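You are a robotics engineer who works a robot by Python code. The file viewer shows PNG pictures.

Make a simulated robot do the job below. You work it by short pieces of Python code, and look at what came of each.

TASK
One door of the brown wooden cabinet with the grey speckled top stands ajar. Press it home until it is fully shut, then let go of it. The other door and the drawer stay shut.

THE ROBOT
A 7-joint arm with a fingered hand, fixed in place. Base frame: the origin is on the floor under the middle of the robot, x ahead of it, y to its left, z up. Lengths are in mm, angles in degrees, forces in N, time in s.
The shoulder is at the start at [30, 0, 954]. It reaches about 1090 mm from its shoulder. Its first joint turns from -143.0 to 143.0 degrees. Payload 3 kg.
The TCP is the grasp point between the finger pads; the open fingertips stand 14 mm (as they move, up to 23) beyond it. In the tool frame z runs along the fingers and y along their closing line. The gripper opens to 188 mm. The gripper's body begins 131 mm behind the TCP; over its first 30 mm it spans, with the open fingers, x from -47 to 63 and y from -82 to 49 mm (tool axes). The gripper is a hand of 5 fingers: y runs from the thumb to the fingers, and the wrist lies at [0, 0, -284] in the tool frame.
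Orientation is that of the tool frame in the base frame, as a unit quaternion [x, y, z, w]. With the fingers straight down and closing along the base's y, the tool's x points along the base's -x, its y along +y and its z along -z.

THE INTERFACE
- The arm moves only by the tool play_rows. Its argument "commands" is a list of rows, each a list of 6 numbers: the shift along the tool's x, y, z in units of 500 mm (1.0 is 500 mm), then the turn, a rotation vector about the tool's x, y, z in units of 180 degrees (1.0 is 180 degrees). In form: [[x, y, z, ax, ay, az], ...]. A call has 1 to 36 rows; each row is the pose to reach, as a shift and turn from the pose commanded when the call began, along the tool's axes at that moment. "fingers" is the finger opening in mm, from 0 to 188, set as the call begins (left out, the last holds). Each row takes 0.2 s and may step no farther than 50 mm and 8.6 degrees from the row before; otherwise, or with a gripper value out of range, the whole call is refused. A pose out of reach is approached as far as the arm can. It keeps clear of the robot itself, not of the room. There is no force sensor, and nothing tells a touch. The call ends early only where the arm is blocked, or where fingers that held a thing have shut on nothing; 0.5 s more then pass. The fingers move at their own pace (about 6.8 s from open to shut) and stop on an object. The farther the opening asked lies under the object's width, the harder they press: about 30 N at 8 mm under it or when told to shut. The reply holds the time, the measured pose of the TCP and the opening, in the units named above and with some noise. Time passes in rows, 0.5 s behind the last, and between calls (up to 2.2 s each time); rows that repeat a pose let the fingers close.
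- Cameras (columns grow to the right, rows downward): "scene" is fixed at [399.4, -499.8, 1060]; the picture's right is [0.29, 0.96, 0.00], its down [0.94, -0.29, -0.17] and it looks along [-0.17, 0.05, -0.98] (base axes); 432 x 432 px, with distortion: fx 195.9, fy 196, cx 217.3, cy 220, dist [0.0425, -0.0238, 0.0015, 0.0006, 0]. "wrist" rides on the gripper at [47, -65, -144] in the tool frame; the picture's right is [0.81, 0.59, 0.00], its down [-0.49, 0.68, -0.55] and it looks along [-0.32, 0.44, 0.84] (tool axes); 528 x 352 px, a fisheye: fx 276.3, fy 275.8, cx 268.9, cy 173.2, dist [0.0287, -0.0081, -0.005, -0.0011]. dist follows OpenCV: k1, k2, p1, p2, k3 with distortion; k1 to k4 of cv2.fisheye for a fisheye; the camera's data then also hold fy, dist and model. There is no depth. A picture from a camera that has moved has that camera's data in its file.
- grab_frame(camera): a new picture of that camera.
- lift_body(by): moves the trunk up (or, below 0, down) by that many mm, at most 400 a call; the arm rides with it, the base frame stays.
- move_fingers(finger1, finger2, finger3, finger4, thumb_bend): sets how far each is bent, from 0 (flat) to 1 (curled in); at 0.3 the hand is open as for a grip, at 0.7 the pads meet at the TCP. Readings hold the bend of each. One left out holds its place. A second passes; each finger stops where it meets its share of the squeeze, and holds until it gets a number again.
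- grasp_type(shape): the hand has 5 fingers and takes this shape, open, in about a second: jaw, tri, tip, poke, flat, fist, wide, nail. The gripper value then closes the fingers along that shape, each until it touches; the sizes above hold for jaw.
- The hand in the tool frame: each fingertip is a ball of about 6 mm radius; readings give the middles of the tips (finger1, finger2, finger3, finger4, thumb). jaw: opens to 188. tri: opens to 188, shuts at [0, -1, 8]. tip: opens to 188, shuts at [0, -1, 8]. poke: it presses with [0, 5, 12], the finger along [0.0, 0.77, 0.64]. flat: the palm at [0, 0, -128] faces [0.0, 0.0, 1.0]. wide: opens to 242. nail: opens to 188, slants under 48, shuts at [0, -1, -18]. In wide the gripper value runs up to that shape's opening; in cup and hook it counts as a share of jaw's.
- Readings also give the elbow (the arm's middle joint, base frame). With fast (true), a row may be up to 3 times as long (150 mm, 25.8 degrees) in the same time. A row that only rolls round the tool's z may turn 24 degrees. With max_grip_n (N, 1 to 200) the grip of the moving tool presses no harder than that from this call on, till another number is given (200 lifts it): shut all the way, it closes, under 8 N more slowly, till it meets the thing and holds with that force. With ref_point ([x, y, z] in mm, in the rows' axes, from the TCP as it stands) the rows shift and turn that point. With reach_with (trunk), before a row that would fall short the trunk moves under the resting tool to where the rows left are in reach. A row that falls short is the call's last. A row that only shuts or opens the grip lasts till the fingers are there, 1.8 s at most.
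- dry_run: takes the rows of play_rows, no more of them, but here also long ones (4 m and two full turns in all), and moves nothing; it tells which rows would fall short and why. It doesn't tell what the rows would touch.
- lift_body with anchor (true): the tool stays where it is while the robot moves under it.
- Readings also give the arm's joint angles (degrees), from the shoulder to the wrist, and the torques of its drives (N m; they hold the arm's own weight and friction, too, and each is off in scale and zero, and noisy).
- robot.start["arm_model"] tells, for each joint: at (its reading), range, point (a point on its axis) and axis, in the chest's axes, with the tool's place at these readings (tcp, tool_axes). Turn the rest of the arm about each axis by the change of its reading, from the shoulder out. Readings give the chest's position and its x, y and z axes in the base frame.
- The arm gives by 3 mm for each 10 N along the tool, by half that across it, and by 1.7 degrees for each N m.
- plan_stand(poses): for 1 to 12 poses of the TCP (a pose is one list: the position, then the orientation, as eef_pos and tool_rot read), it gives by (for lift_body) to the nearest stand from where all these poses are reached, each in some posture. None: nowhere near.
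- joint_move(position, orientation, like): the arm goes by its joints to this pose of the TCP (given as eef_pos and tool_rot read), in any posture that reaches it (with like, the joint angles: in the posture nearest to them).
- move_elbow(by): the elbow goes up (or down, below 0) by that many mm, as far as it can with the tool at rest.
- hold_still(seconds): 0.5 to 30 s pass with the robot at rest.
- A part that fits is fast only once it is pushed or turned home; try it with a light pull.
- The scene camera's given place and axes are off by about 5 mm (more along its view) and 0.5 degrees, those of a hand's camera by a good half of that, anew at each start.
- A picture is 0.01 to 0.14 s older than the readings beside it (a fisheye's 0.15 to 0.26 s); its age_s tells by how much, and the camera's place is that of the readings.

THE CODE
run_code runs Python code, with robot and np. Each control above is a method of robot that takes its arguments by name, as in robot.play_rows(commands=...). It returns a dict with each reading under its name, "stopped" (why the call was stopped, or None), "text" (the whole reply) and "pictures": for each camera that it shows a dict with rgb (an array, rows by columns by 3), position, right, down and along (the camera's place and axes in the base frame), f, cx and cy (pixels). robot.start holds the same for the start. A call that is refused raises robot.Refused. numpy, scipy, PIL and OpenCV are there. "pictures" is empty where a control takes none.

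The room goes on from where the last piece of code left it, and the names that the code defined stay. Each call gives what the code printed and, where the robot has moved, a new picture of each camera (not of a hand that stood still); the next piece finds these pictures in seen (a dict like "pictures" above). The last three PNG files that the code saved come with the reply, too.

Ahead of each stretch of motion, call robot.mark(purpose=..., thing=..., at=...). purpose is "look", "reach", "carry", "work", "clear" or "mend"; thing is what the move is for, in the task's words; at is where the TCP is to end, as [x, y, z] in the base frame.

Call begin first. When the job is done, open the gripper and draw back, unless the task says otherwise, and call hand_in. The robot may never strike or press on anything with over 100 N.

Request:
begin()

```text
The code runs in /workdir/runs/start0.
clock: 0.0
eef_pos: [307.1, -337.4, 710.0]
tool_rot: [0.0, 1.0, 0.001, 0.0]
grip_width: 187.8
shape: jaw
bend: [0.3, 0.3, 0.3, 0.3, 0.3]
fingertips: [[94.5, -31.2, 8.0], [59.5, 81.0, 7.9], [-58.7, 81.2, 8.4], [-94.6, -31.8, 7.3], [-0.1, -99.8, 7.6]]
joint angles: [38.7, 16.9, 16.2, 25.1, -41.3, 10.3, -117.8]
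joint torques: [0.4, -13.67, -0.28, 0.03, 0.18, 0.15, 0.01]
elbow: [226.0, -294.0, 1211.5]
trunk travel left (down, up): [-62.0, 428.0]
chest position: [1.0, -0.6, 1037.8]
chest axes: [[1.0, -0.0002, 0.0], [0.0002, 1.0, 0.0], [0.0, 0.0, 1.0]]
at 0 s; pictures: scene, wrist
```

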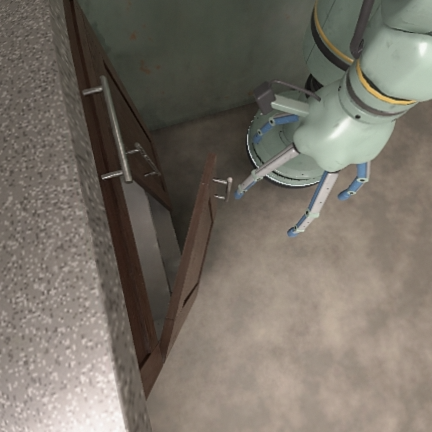

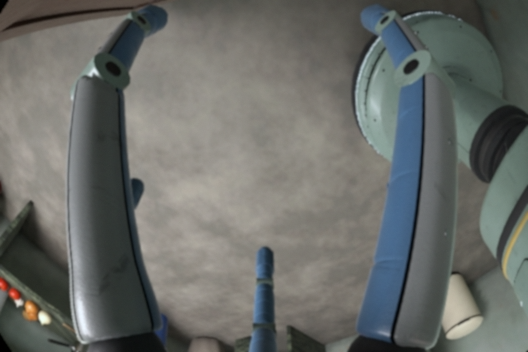

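```python
from PIL import Image
import cv2
s=robot.start
print(s.keys())
for k,p in s['pictures'].items():
    print(k,{a:b for a,b in p.items() if a!='rgb'})
print(s['arm_model'])
Image.fromarray(s['pictures']['scene']['rgb']).resize((1296,1296),Image.BICUBIC).save('scene0.png')
Image.fromarray(s['pictures']['wrist']['rgb']).resize((1584,1056),Image.BICUBIC).save('wrist0.png')
```

```text
dict_keys(['stopped', 'text', 'clock', 'eef_pos', 'tool_rot', 'grip_width', 'shape', 'bend', 'fingertips', 'joint angles', 'joint torques', 'elbow', 'trunk travel left (down, up)', 'chest position', 'chest axes', 'pictures', 'arm_model'])
scene {'position': array([ 399.4, -499.8, 1060. ]), 'right': array([0.2899, 0.9571, 0.    ]), 'down': array([ 0.9424, -0.2855, -0.1742]), 'along': array([-0.1667,  0.0505, -0.9847]), 'f': 195.9, 'cx': 217.3, 'cy': 220.0, 'fy': 196.0, 'dist': array([ 0.0425, -0.0238,  0.0015,  0.0006,  0.    ]), 'model': 'radial', 'age_s': 0.049}
wrist {'position': array([ 259.5, -401.6,  854.7]), 'right': array([-0.8083,  0.5887,  0.001 ]), 'down': array([0.4939, 0.6773, 0.5453]), 'along': array([ 0.3204,  0.4412, -0.8383]), 'f': 276.3, 'cx': 268.9, 'cy': 173.2, 'fy': 275.8, 'dist': array([ 0.0287, -0.0081, -0.005 , -0.0011]), 'model': 'fisheye', 'age_s': 0.191}
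{'at': [38.66, 16.93, 16.21, 25.09, -41.32, 10.29, -117.82], 'range': [[-141.0, 141.0], [-24.0, 37.0], [-36.0, 36.0], [-17.0, 37.0], [-164.0, 164.0], [-39.0, 39.0], [-172.0, 172.0]], 'point': [[30.0, 0.0, -85.0], [70.2, -32.1, 108.3], [131.5, -102.8, 183.4], [225.9, -294.9, 172.6], [253.4, -309.5, 120.6], [307.5, -338.0, -44.2], [307.5, -338.0, -104.2]], 'axis': [[0.0, 0.0, -1.0], [1.874, 2.3426, 0.0], [0.9872, -0.7897, -1.5498], [3.4068, 1.5988, 1.3554], [0.4539, -0.2397, -0.8582], [1.4006, 2.653, -0.0002], [0.0001, -0.0002, -1.0]], 'slides': [False, False, False, False, False, False, False], 'tcp': [307.5, -338.0, -328.0], 'tool_axes': [[-1.0, 0.0001, -0.0001], [0.0001, 1.0, -0.0002], [0.0001, -0.0002, -1.0]]}
at 0 s; pictures: scene0.png, wrist0.png
```

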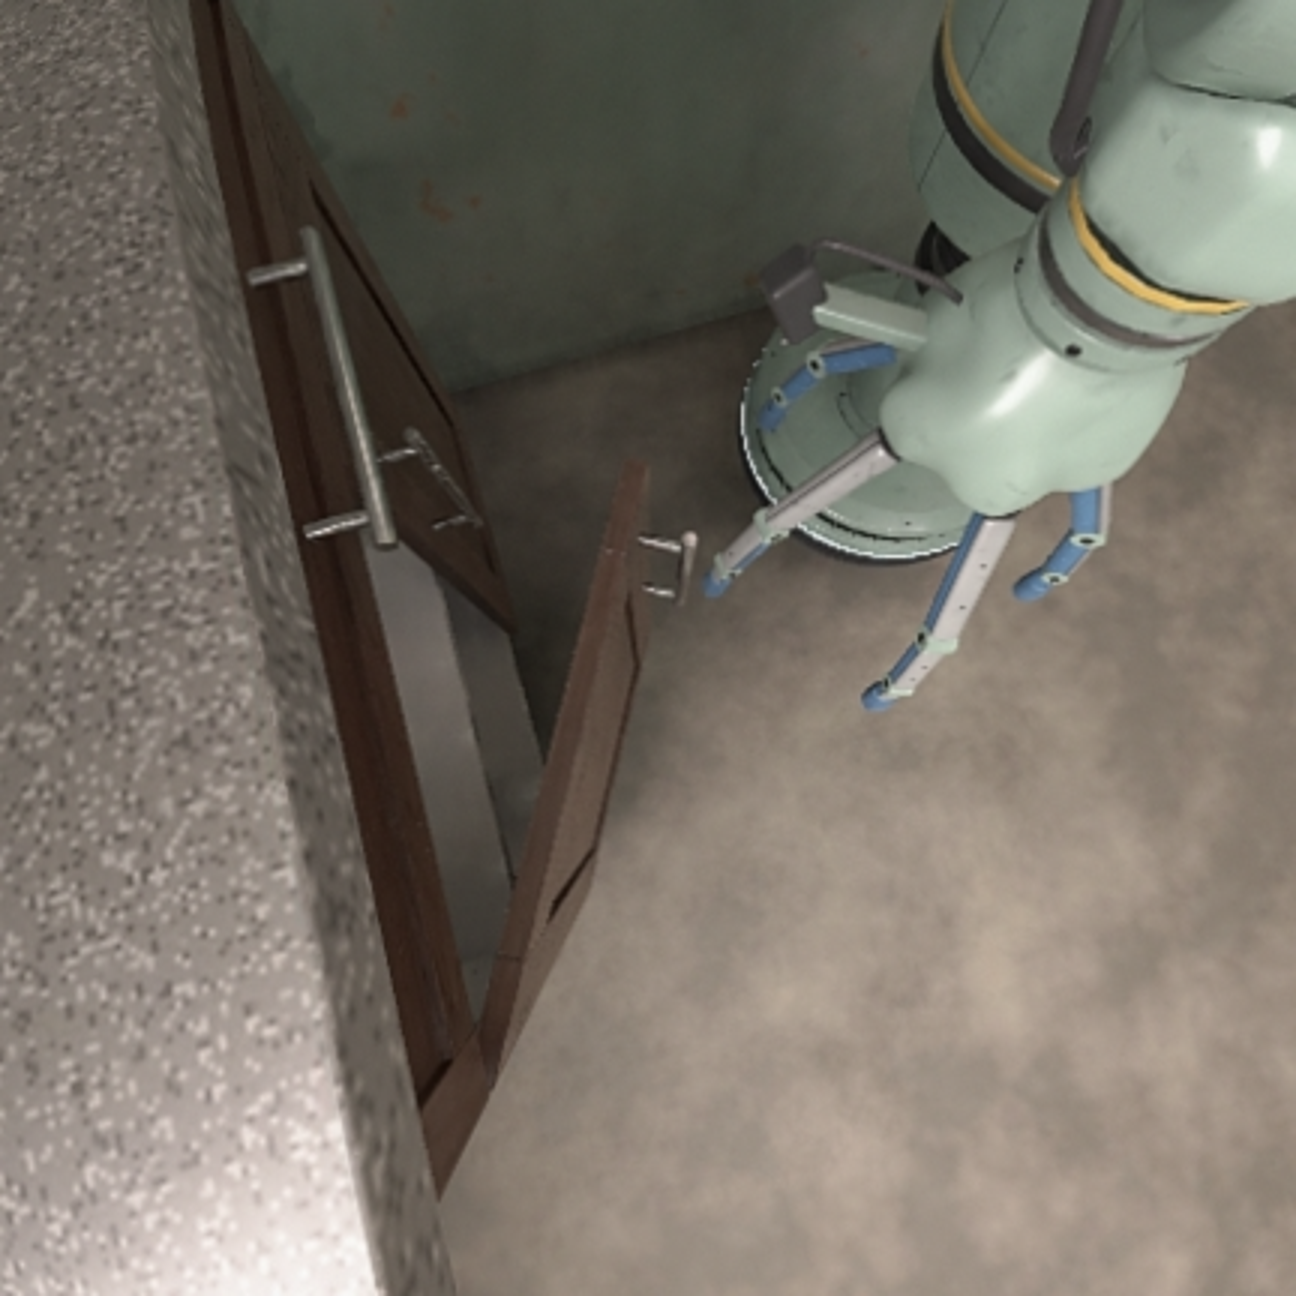

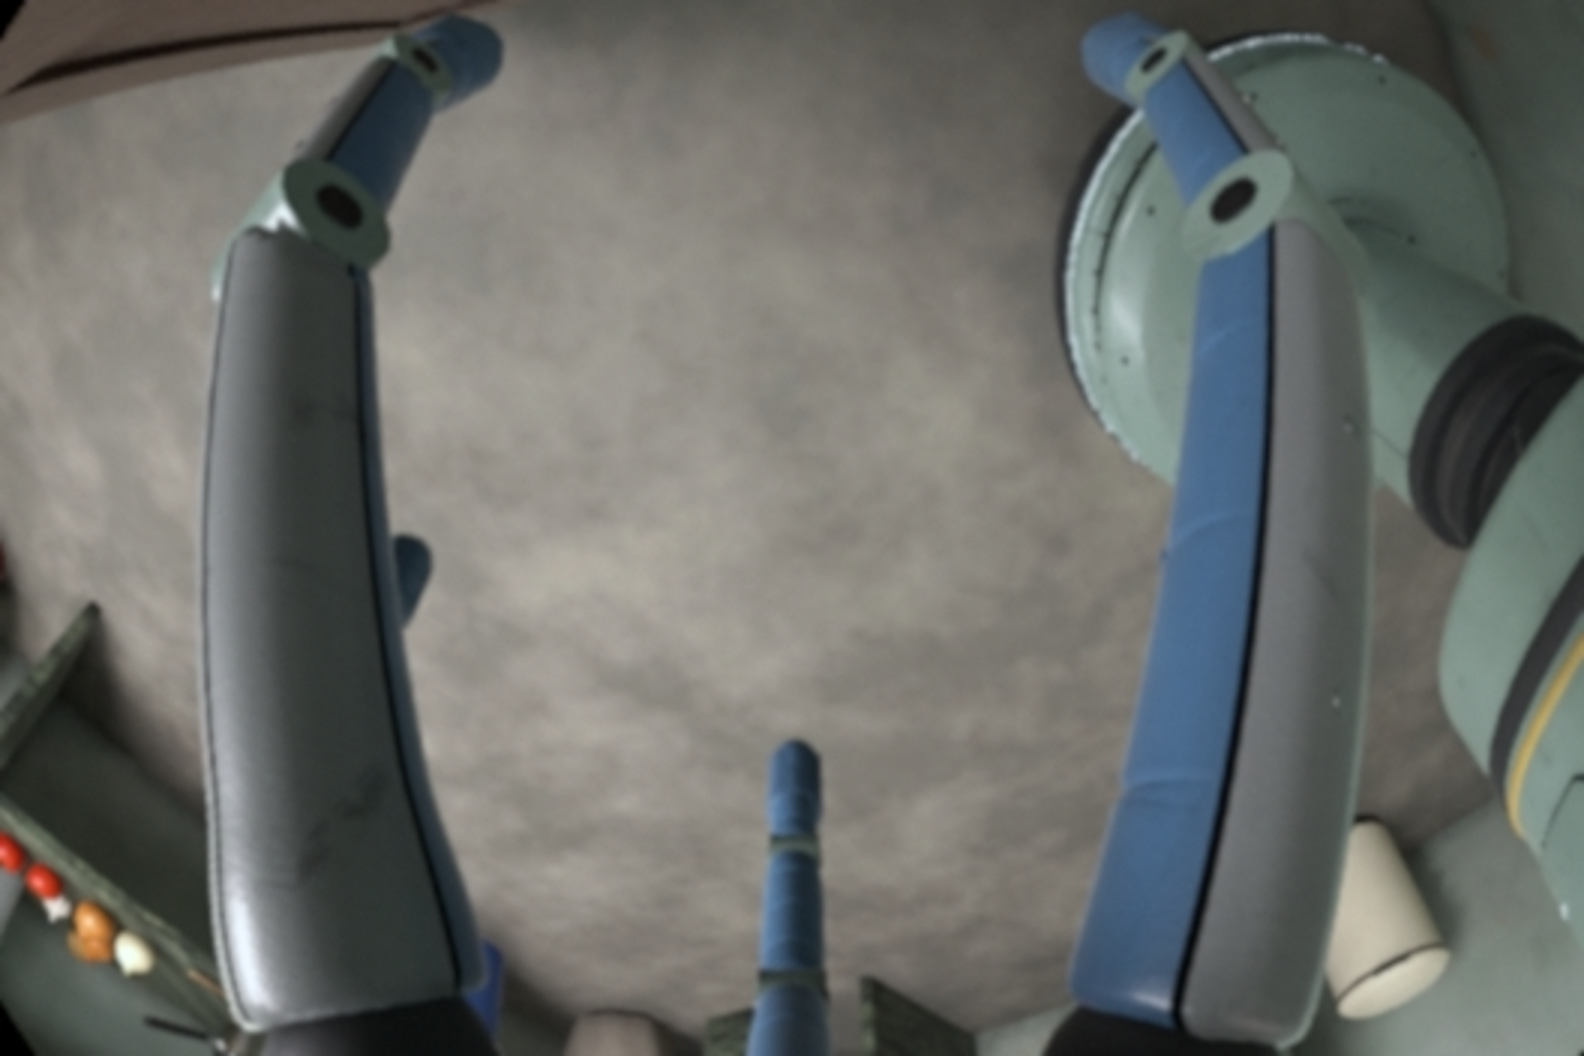

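```python
def avg(cam,n=10):
    fr=[robot.grab_frame(camera=cam) for _ in range(n)]
    p=dict(fr[0]['pictures'][cam])
    p['rgb']=np.mean([f['pictures'][cam]['rgb'].astype(float) for f in fr],0)
    return p
S0=avg('scene'); W0=avg('wrist')
def KK(p): return np.array([[p['f'],0,p['cx']],[0,p['fy'],p['cy']],[0,0,1.]])
def RR(p): return np.array([p['right'],p['down'],p['along']]).T
def ray(p,u,v):
    pts=np.array([[[u,v]]],float)
    if p['model']=='fisheye': q=cv2.fisheye.undistortPoints(pts,KK(p),np.array(p['dist']))
    else: q=cv2.undistortPointsIter(pts,KK(p),np.array(p['dist']),None,None,(3,100,1e-9))
    d=RR(p)@np.array([*q[0,0],1]); return d/np.linalg.norm(d)
def proj(p,P):
    P=np.atleast_2d(np.array(P,float)); c=(P-p['position'])@RR(p)
    k=p['dist']
    if p['model']=='fisheye':
        r=np.hypot(c[:,0],c[:,1]); th=np.arctan2(r,c[:,2]); td=th*(1+k[0]*th**2+k[1]*th**4+k[2]*th**6+k[3]*th**8)
        td=np.where(th>1.45,np.nan,td)
        x=c[:,0]/r*td; y=c[:,1]/r*td
    else:
        a=c[:,0]/c[:,2]; b=c[:,1]/c[:,2]; r2=a*a+b*b; g=1+k[0]*r2+k[1]*r2**2+k[4]*r2**3
        g=np.where((r2>3.2)|(c[:,2]<0),np.nan,g)
        x=a*g+2*k[2]*a*b+k[3]*(r2+2*a*a); y=b*g+k[2]*(r2+2*b*b)+2*k[3]*a*b
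    return np.c_[p['f']*x+p['cx'],p['fy']*y+p['cy']]
def hit(p,u,v,ax,val):
    d=ray(p,u,v); o=np.array(p['position']); return o+d*(val-o[ax])/d[ax]
def crop(p,x0,y0,x1,y1,sc,name,gam=0.6):
    im=(255*(np.clip(p['rgb'],0,255)/255.)**gam).astype(np.uint8)[y0:y1,x0:x1]
    im=cv2.resize(im,None,fx=sc,fy=sc,interpolation=cv2.INTER_CUBIC)
    for x in range((x0+9)//10*10,x1,10):
        X=int((x-x0+.5)*sc); cv2.line(im,(X,0),(X,8),(255,255,0),1); cv2.putText(im,str(x),(X-12,20),0,0.4,(255,255,0))
    for y in range((y0+9)//10*10,y1,10):
        Y=int((y-y0+.5)*sc); cv2.line(im,(0,Y),(8,Y),(255,255,0),1); cv2.putText(im,str(y),(10,Y+4),0,0.4,(255,255,0))
    Image.fromarray(im).save(name); return im
crop(S0,95,120,245,270,8,'a.png')
crop(S0,105,260,225,410,8,'b.png')
crop(S0,40,0,190,150,8,'c.png')
print(robot.grab_frame(camera='scene')['text'])
```

```text
taken
at 0 s; pictures: a.png, b.png, c.png
```

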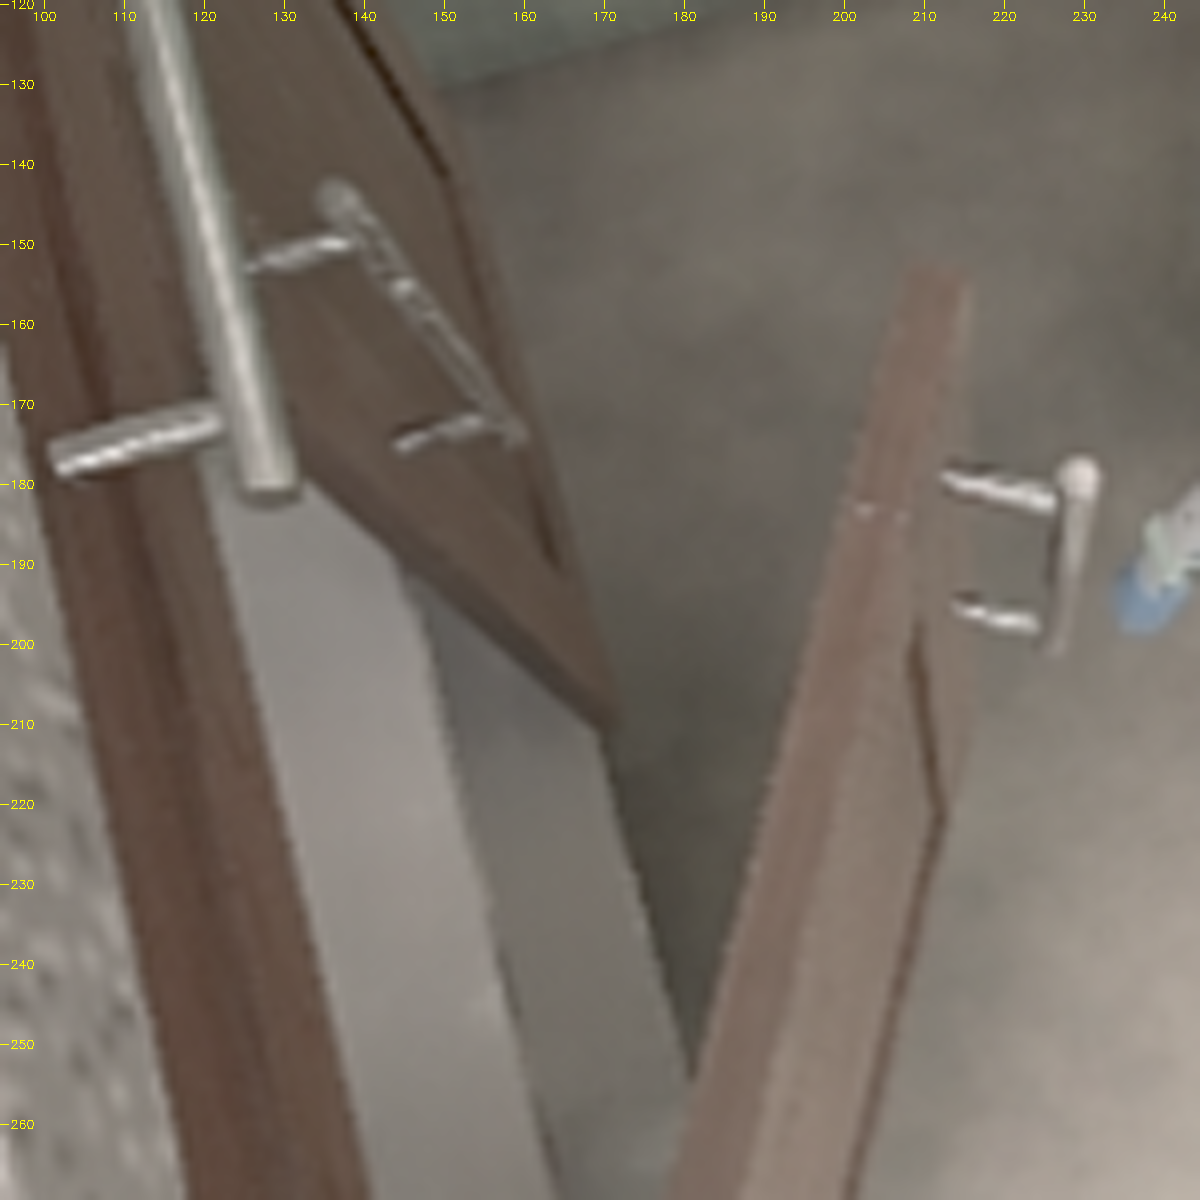

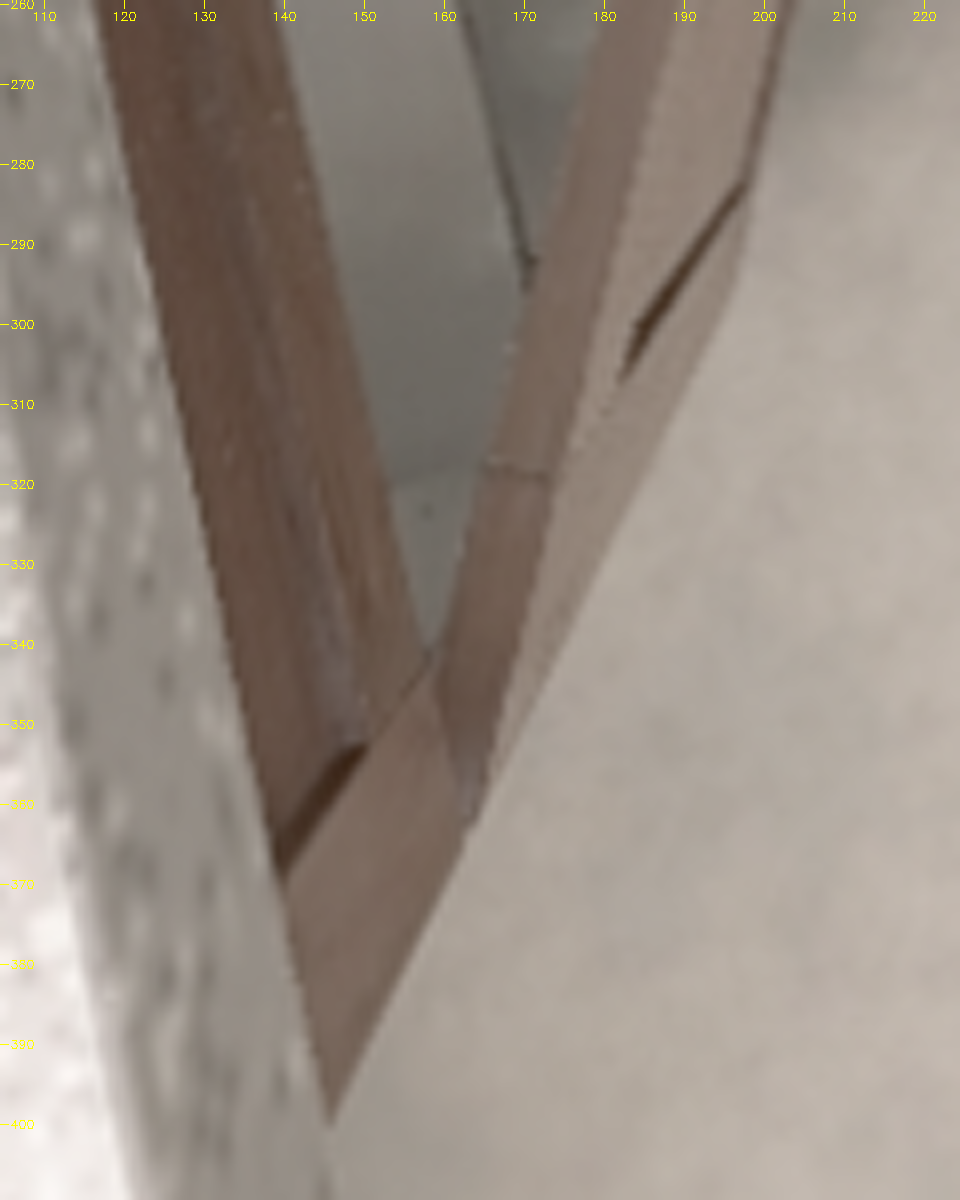

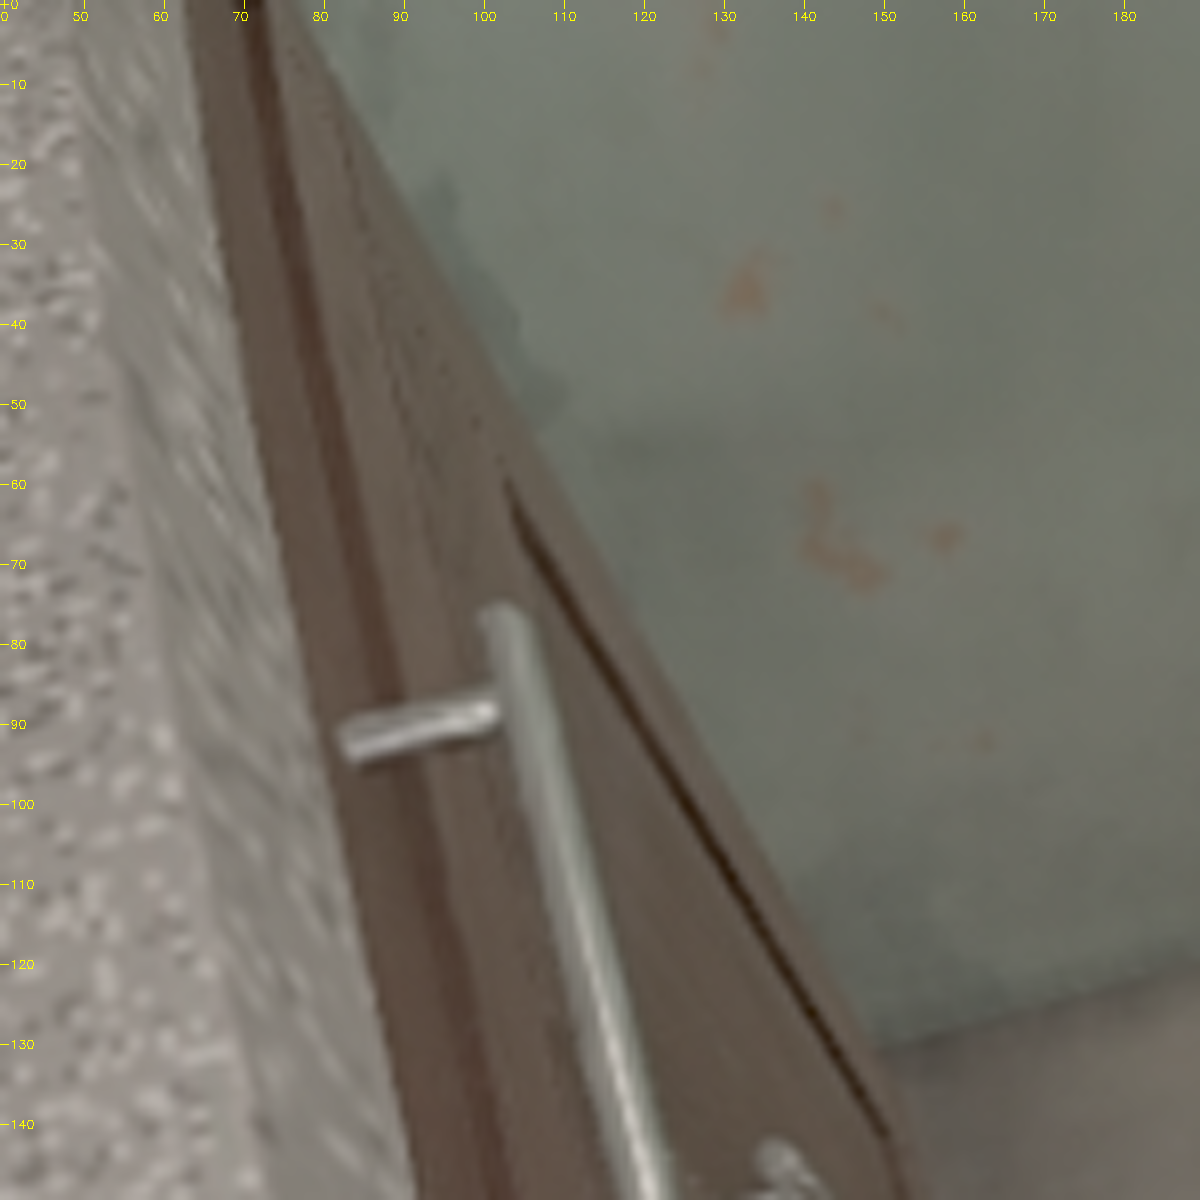

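```python
np.set_printoptions(precision=3,suppress=True)
pts={'top free outer':(215.5,154),'top free inner':(208.3,152.3),'top hinge outer':(164,362),'bot hinge outer':(197,295),'bot free outer':(216.5,210),
'closed bot meet':(172,210),'closed bot far':(152,136),'closed edge meet top':(133,174),'drawer far top':(146,400),'drawer bot a':(158,341),'drawer bot b':(139.5,260),'drawer bot c':(120,181),
'rail joint outer':(173,319.3),'rail joint inner':(165,317.8),'rail joint2 outer':(209,184.3),'rail joint2 inner':(200.7,182.7),
'h top':(229.3,179),'h bot':(226.3,201),'h post1 base':(212.5,179),'h post2 base':(213.8,195.3),
'ch top':(136.5,144),'ch bot':(159,174),'ch post1 base':(125,153),'ch post2 base':(143.7,175.3),
'dr post1':(82.5,92.5),'dr post2':(101.5,177),'dr end1':(102,75),'dr end2':(128.5,181),
'counter low a':(62.5,0),'counter low b':(116.5,260),'counter low c':(145.5,400),'counter up a':(72,145),'counter up b':(120,400),'wall floor':(150,130),'wall floor2':(189,120.5),
'panel bot hinge':(197.5,282.5),'panel bot free':(212.3,221),'panel top hinge':(182,307),'cab left':(77,0),'cab left2':(148,130)}
for k,(u,v) in pts.items():
    d=ray(S0,u,v); print(k, d[:2]/-d[2])
crop(W0,0,0,190,70,8,'a.png')
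```

```text
top free outer [-0.524  0.148]
top free inner [-0.546  0.113]
top hinge outer [ 0.384 -0.368]
bot hinge outer [ 0.154 -0.149]
bot free outer [-0.221  0.063]
closed bot meet [-0.289 -0.16 ]
closed bot far [-0.729 -0.159]
closed edge meet top [-0.541 -0.309]
drawer far top [ 0.505 -0.48 ]
drawer bot a [ 0.292 -0.374]
drawer bot b [-0.089 -0.377]
drawer bot c [-0.522 -0.383]
rail joint outer [ 0.224 -0.286]
rail joint inner [ 0.206 -0.32 ]
rail joint2 outer [-0.368  0.065]
rail joint2 inner [-0.389  0.025]
h top [-0.365  0.178]
h bot [-0.253  0.126]
h post1 base [-0.391  0.091]
h post2 base [-0.302  0.072]
ch top [-0.706 -0.252]
ch bot [-0.501 -0.176]
ch post1 base [-0.671 -0.323]
ch post2 base [-0.517 -0.256]
dr post1 [-1.108 -0.475]
dr post2 [-0.571 -0.472]
dr end1 [-1.192 -0.345]
dr end2 [-0.509 -0.341]
counter low a [-1.871 -0.497]
counter low b [-0.122 -0.485]
counter low c [ 0.504 -0.482]
counter up a [-0.799 -0.589]
counter up b [ 0.472 -0.589]
wall floor [-0.767 -0.161]
wall floor2 [-0.762  0.064]
panel bot hinge [ 0.099 -0.131]
panel bot free [-0.172  0.025]
panel top hinge [ 0.184 -0.232]
cab left [-1.829 -0.402]
cab left2 [-0.77  -0.171]
at 0 s; pictures: a.png
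```

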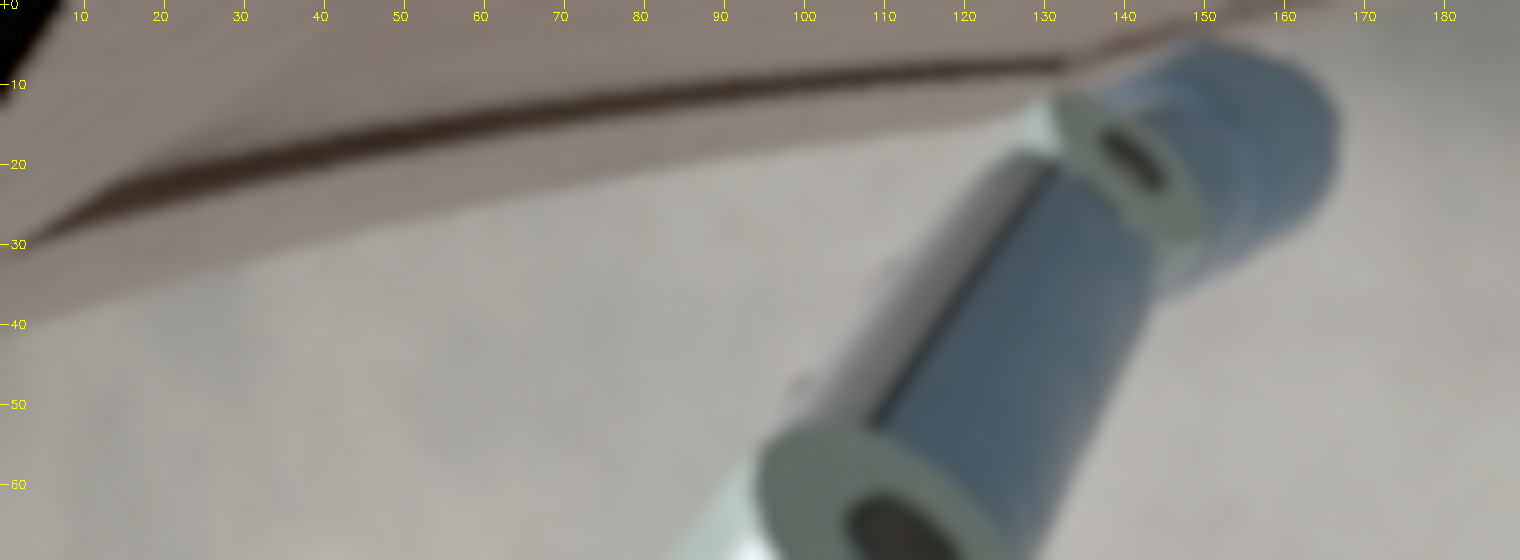

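```python
def tri(obs):
    A=np.zeros((3,3));b=np.zeros(3);L=[]
    for p,u,v in obs:
        d=ray(p,u,v);M=np.eye(3)-np.outer(d,d);A+=M;b+=M@p['position'];L.append((M,p['position']))
    X=np.linalg.solve(A,b); return X,[round(float(np.linalg.norm(M@(X-o))),1) for M,o in L]
print(tri([(S0,197.7,283),(W0,132.5,8.3)]))
print(tri([(S0,182,307.5),(W0,2.5,30)]))
for u,v in [(2,40),(40,29),(80,20.7),(120,15.5)]:
    d=ray(W0,u,v); o=W0['position']
    for e in [(.384,-.368),(.154,-.149),(.505,-.48)]:
        t=np.linalg.solve(np.array([d[:2],-np.array(e)]).T,S0['position'][:2]-o[:2]); print(o+d*t[0],t[1],end=' | ')
    print()
from scipy.spatial.transform import Rotation as Rot
R0=Rot.from_quat(s['tool_rot']).as_matrix()
tips=np.array(s['eef_pos'])+np.array(s['fingertips'])@R0.T
print(tips, proj(S0,tips)*3+1, proj(W0,tips)*3+1)
```

```text
(array([ 481.514, -607.819,  242.389]), [1.4, 1.4])
(array([ 480.842, -604.925,  615.198]), [2.3, 2.3])
[ 633.987 -724.612  464.384] 610.9025408611388 | [ 613.431 -706.882  485.808] 1389.8148348820623 | [ 654.894 -742.646  442.593] 505.9282919532058 | 
[ 636.401 -726.926  342.47 ] 617.189682414546 | [ 615.512 -708.895  370.859] 1403.325475256211 | [ 657.672 -745.286  313.562] 511.4289350066604 | 
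[ 634.163 -724.781  184.346] 611.3627396914734 | [ 613.584 -707.03   221.167] 1390.8042886549547 | [ 655.097 -742.839  146.891] 506.3307071729117 | 
[ 610.659 -702.257   11.71 ] 550.1535491287309 | [ 593.206 -687.313   53.609] 1258.4787719792866 | [ 628.217 -717.289  -30.439] 453.1025888699889 | 
[[ 212.6   -368.584  701.938]
 [ 247.6   -256.384  702.262]
 [ 365.8   -256.183  701.762]
 [ 401.7   -369.185  702.636]
 [ 307.2   -437.185  702.2  ]] [[ 761.164  432.134]
 [ 941.375  431.983]
 [1011.882  598.961]
 [ 860.381  705.915]
 [ 705.555  593.69 ]] [[1124.77    55.186]
 [1197.313  558.906]
 [ 806.03   761.204]
 [ 413.039  558.623]
 [ 477.56    58.244]]
at 0 s; pictures: none, as the robot has not moved
```

```python
im=crop(S0,225,100,375,250,8,'a.png',0.8)
for u,v in proj(S0,tips):
    cv2.circle(im,(int((u-225+.5)*8),int((v-100+.5)*8)),4,(255,0,0),-1)
Image.fromarray(im).save('a.png')
```

```text
at 0 s; pictures: a.png
```

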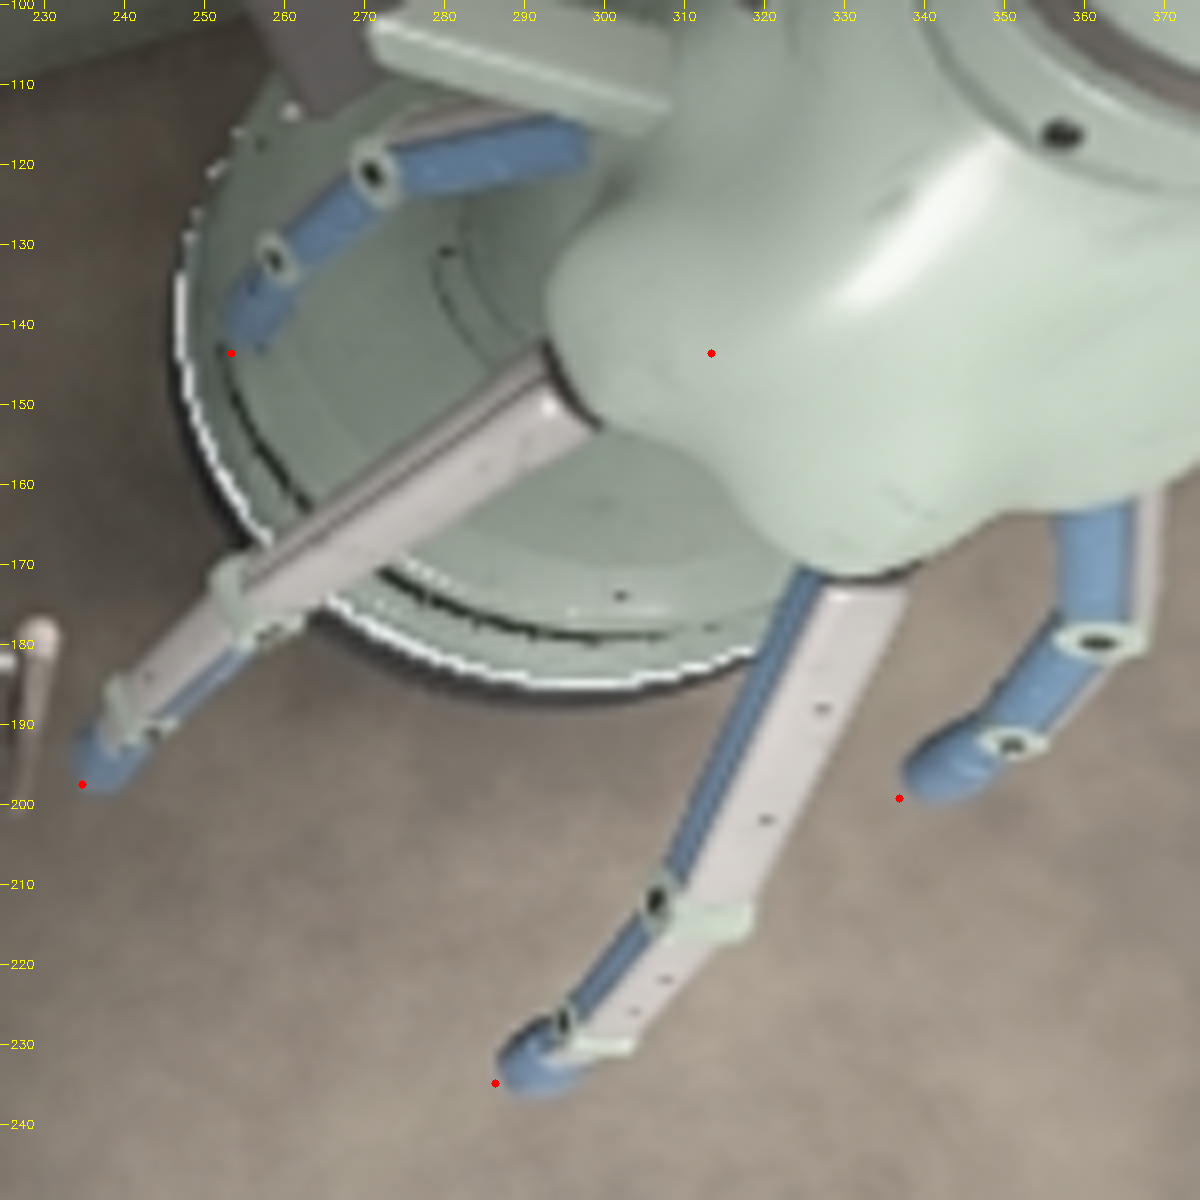

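```python
from scipy.spatial.transform import Slerp
Rdown=np.array([[-1,0,0],[0,1,0],[0,0,-1.]])
def ori(yaw,pitch):  # fingers toward -y, yawed toward -x, pitched below horizontal
    return Rot.from_euler('z',-yaw,degrees=True).as_matrix()@Rot.from_euler('x',-(90-pitch),degrees=True).as_matrix()@Rdown
cmdP=np.array([307.5,-338.0,710.0]); cmdR=Rdown.copy()
def rows_of(poses):
    return [[*(cmdR.T@(P-cmdP)/500),*(Rot.from_matrix(cmdR.T@R).as_rotvec()/np.pi)] for P,R in poses]
def line(P0,R0,P1,R1,n,ease=True):
    sl=Slerp([0,1],Rot.from_matrix([R0,R1])); out=[]
    for i in range(1,n+1):
        t=i/n
        if ease: t=0.5*t+0.5*(3*t*t-2*t**3)
        out.append((P0+(P1-P0)*t,sl(min(t,1)).as_matrix()))
    return out
P1=np.array([355,-425,580.]); R1=ori(22,20)
print(R1)
app=line(cmdP,cmdR,P1,R1,16)
n=np.array([.494,.869,0]); C=np.array([310,-507,570.])
body=np.array(list(s['fingertips'])+[[47,-65,-144],[0,-106,-40],[102,-33,-40],[0,0,-284]])
for P,R in app: print(((P+body@R.T-C)@n).round(0))
print(robot.dry_run(commands=rows_of(app+[(np.array([310,-500,570.]),ori(20,20)),(np.array([282,-570,570.]),ori(10,20)),(np.array([272,-660,570.]),ori(0,20))]))['text'])
```

```text
[[-0.927  0.128 -0.352]
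 [ 0.375  0.317 -0.871]
 [ 0.    -0.94  -0.342]]
[ 70. 185. 243. 161.  56.  70.  53.  67. 156.]
[ 69. 184. 239. 157.  53.  76.  52.  68. 169.]
[ 67. 181. 235. 152.  50.  84.  52.  70. 185.]
[ 65. 178. 229. 146.  46.  92.  52.  72. 202.]
[ 64. 174. 222. 140.  43. 102.  53.  74. 221.]
[ 63. 170. 214. 134.  41. 113.  55.  77. 240.]
[ 62. 164. 205. 127.  40. 124.  57.  81. 260.]
[ 61. 158. 196. 121.  39. 135.  61.  84. 278.]
[ 61. 151. 185. 115.  39. 147.  65.  88. 296.]
[ 61. 144. 175. 110.  40. 158.  69.  91. 311.]
[ 61. 137. 164. 105.  42. 168.  74.  95. 324.]
[ 61. 129. 153. 100.  44. 176.  79.  98. 335.]
[ 62. 122. 143.  96.  46. 184.  84. 101. 344.]
[ 62. 116. 135.  93.  49. 191.  88. 103. 350.]
[ 63. 110. 127.  90.  51. 196.  92. 105. 355.]
[ 63. 106. 121.  88.  53. 199.  95. 106. 358.]
would fall short: row 15, 16, 17, 18, 19 (row 15: joint 2 at its end (1 is at the shoulder); short by 3.0 mm and 1.0 degrees; the last pose is in reach with the trunk moved by -50.0 mm; with reach_with the robot looks for a place from which the rows are in reach)
fingertips at the last pose, as now bent (base frame): [[177.0, -678.0, 597.0], [213.0, -640.0, 492.0], [331.0, -640.0, 492.0], [367.0, -678.0, 597.0], [272.0, -702.0, 662.0]]
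at 0 s; pictures: scene, wrist
```

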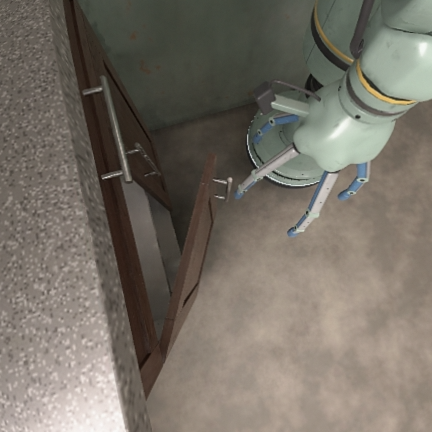

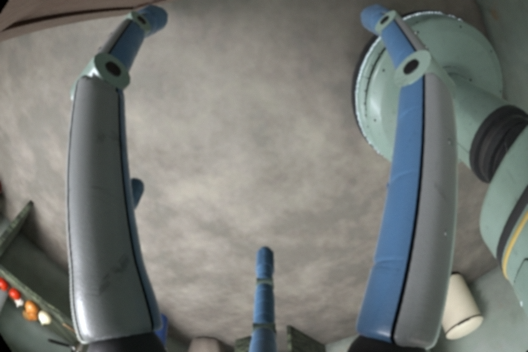

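```python
for z,pit in [(655,20),(655,25),(640,25),(600,25),(590,30)]:
    app=line(cmdP,cmdR,np.array([355,-425,z*1.]),ori(22,pit),16)
    print(z,pit,robot.dry_run(commands=rows_of(app+[(np.array([310,-500,z]),ori(20,pit)),(np.array([282,-570,z]),ori(10,pit)),(np.array([272,-660,z]),ori(0,pit))]))['text'])
```

```text
655 20 every row is in reach
fingertips at the last pose, as now bent (base frame): [[177.0, -678.0, 682.0], [213.0, -640.0, 577.0], [331.0, -640.0, 577.0], [367.0, -678.0, 682.0], [272.0, -702.0, 747.0]]
655 25 every row is in reach
fingertips at the last pose, as now bent (base frame): [[177.0, -680.0, 681.0], [213.0, -633.0, 579.0], [331.0, -633.0, 579.0], [367.0, -680.0, 681.0], [272.0, -710.0, 743.0]]
640 25 every row is in reach
fingertips at the last pose, as now bent (base frame): [[177.0, -680.0, 666.0], [213.0, -633.0, 564.0], [331.0, -633.0, 564.0], [367.0, -680.0, 666.0], [272.0, -710.0, 728.0]]
600 25 every row is in reach
fingertips at the last pose, as now bent (base frame): [[177.0, -680.0, 626.0], [213.0, -633.0, 524.0], [331.0, -633.0, 524.0], [367.0, -680.0, 626.0], [272.0, -710.0, 688.0]]
590 30 every row is in reach
fingertips at the last pose, as now bent (base frame): [[177.0, -682.0, 614.0], [213.0, -626.0, 517.0], [331.0, -626.0, 517.0], [367.0, -682.0, 614.0], [272.0, -717.0, 674.0]]
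at 0 s; pictures: scene, wrist
```

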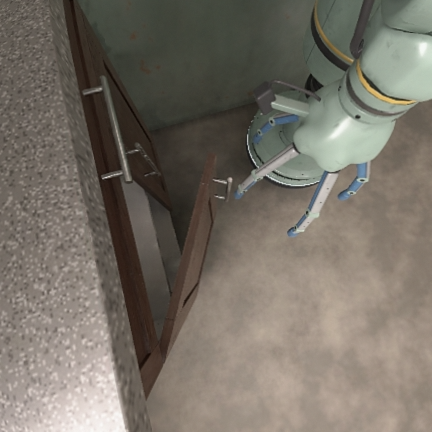

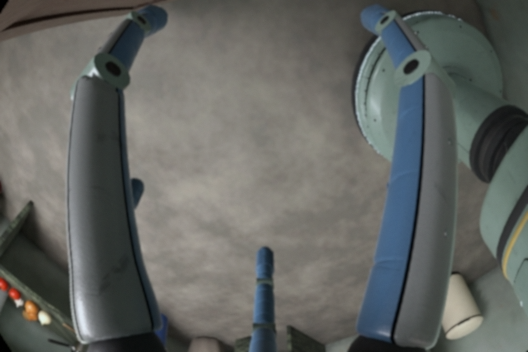

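```python
log=[]
def go(poses,**kw):
    global cmdP,cmdR
    r=robot.play_rows(commands=rows_of(poses),**kw)
    cmdP,cmdR=poses[-1][0].copy(),poses[-1][1].copy()
    log.append((cmdP,cmdR,r))
    print(r['text']); print('stopped',r['stopped'],'err',np.array(r['eef_pos'])-cmdP,'rot err',np.degrees((Rot.from_quat(r['tool_rot'])*Rot.from_matrix(cmdR).inv()).as_rotvec()))
    return r
P1=np.array([345,-428,655.])
robot.mark(purpose='reach',thing='the ajar cabinet door',at=P1.tolist())
r=go(line(cmdP,cmdR,P1,ori(22,20),16),fingers=0)
```

```text
clock: 3.9
eef_pos: [345.2, -428.4, 656.6]
tool_rot: [0.156, 0.804, -0.564, -0.109]
grip_width: 96.1
shape: jaw
bend: [0.5, 0.51, 0.5, 0.51, 0.49]
fingertips: [[50.4, -15.7, 7.8], [30.1, 41.9, 8.0], [-31.6, 42.8, 7.9], [-48.8, -16.2, 7.3], [0.1, -55.9, 8.0]]
joint angles: [48.6, 35.7, -21.8, 12.9, -72.9, 29.5, -22.0]
joint torques: [1.14, -13.32, 0.03, 0.25, -0.43, 1.18, 0.0]
elbow: [382.9, -137.2, 954.5]
joints allow a turn about the tool's z of: [190.0, -150.0]
trunk travel left (down, up): [-62.0, 428.0]
chest position: [-0.4, 1.1, 1041.9]
chest axes: [[1.0, 0.0, 0.0], [0.0, 1.0, 0.0], [0.0, 0.0, 1.0]]
stopped None err [ 0.2 -0.4  1.6] rot err [-0.099 -0.003  0.067]
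at 4 s; pictures: scene, wrist
```

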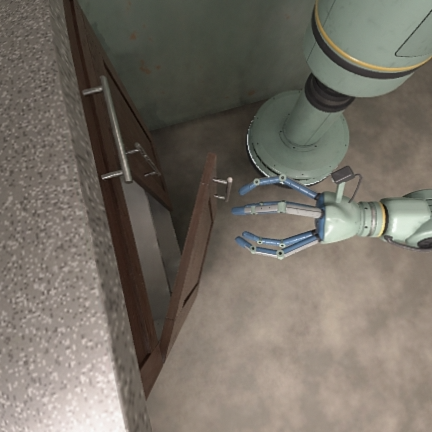

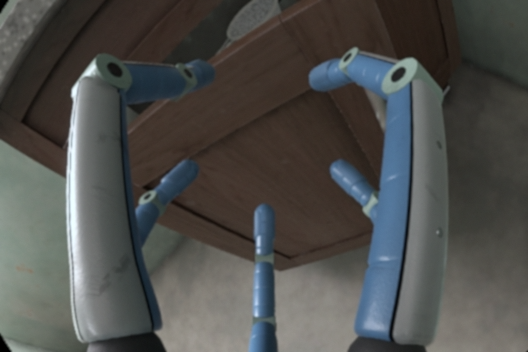

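```python
g=robot.grab_frame(camera='wrist'); print({k:v for k,v in g.items() if k!='pictures'})
W1=avg('wrist'); S1=avg('scene')
print({a:b for a,b in W1.items() if a!='rgb'})
crop(W1,0,0,200,200,6,'a.png',0.5)
crop(W1,200,0,480,170,5,'b.png',0.5)
crop(W1,130,140,410,300,5,'c.png',0.5)
```

```text
{'stopped': None, 'text': 'taken', 'taken': ''}
{'position': array([ 342.9, -305.6,  765.1]), 'right': array([-0.676,  0.488, -0.552]), 'down': array([ 0.735,  0.506, -0.452]), 'along': array([ 0.059, -0.711, -0.701]), 'f': 276.3, 'cx': 268.9, 'cy': 173.2, 'fy': 275.8, 'dist': array([ 0.029, -0.008, -0.005, -0.001]), 'model': 'fisheye', 'age_s': 0.198}
at 6 s; pictures: a.png, b.png, c.png
```

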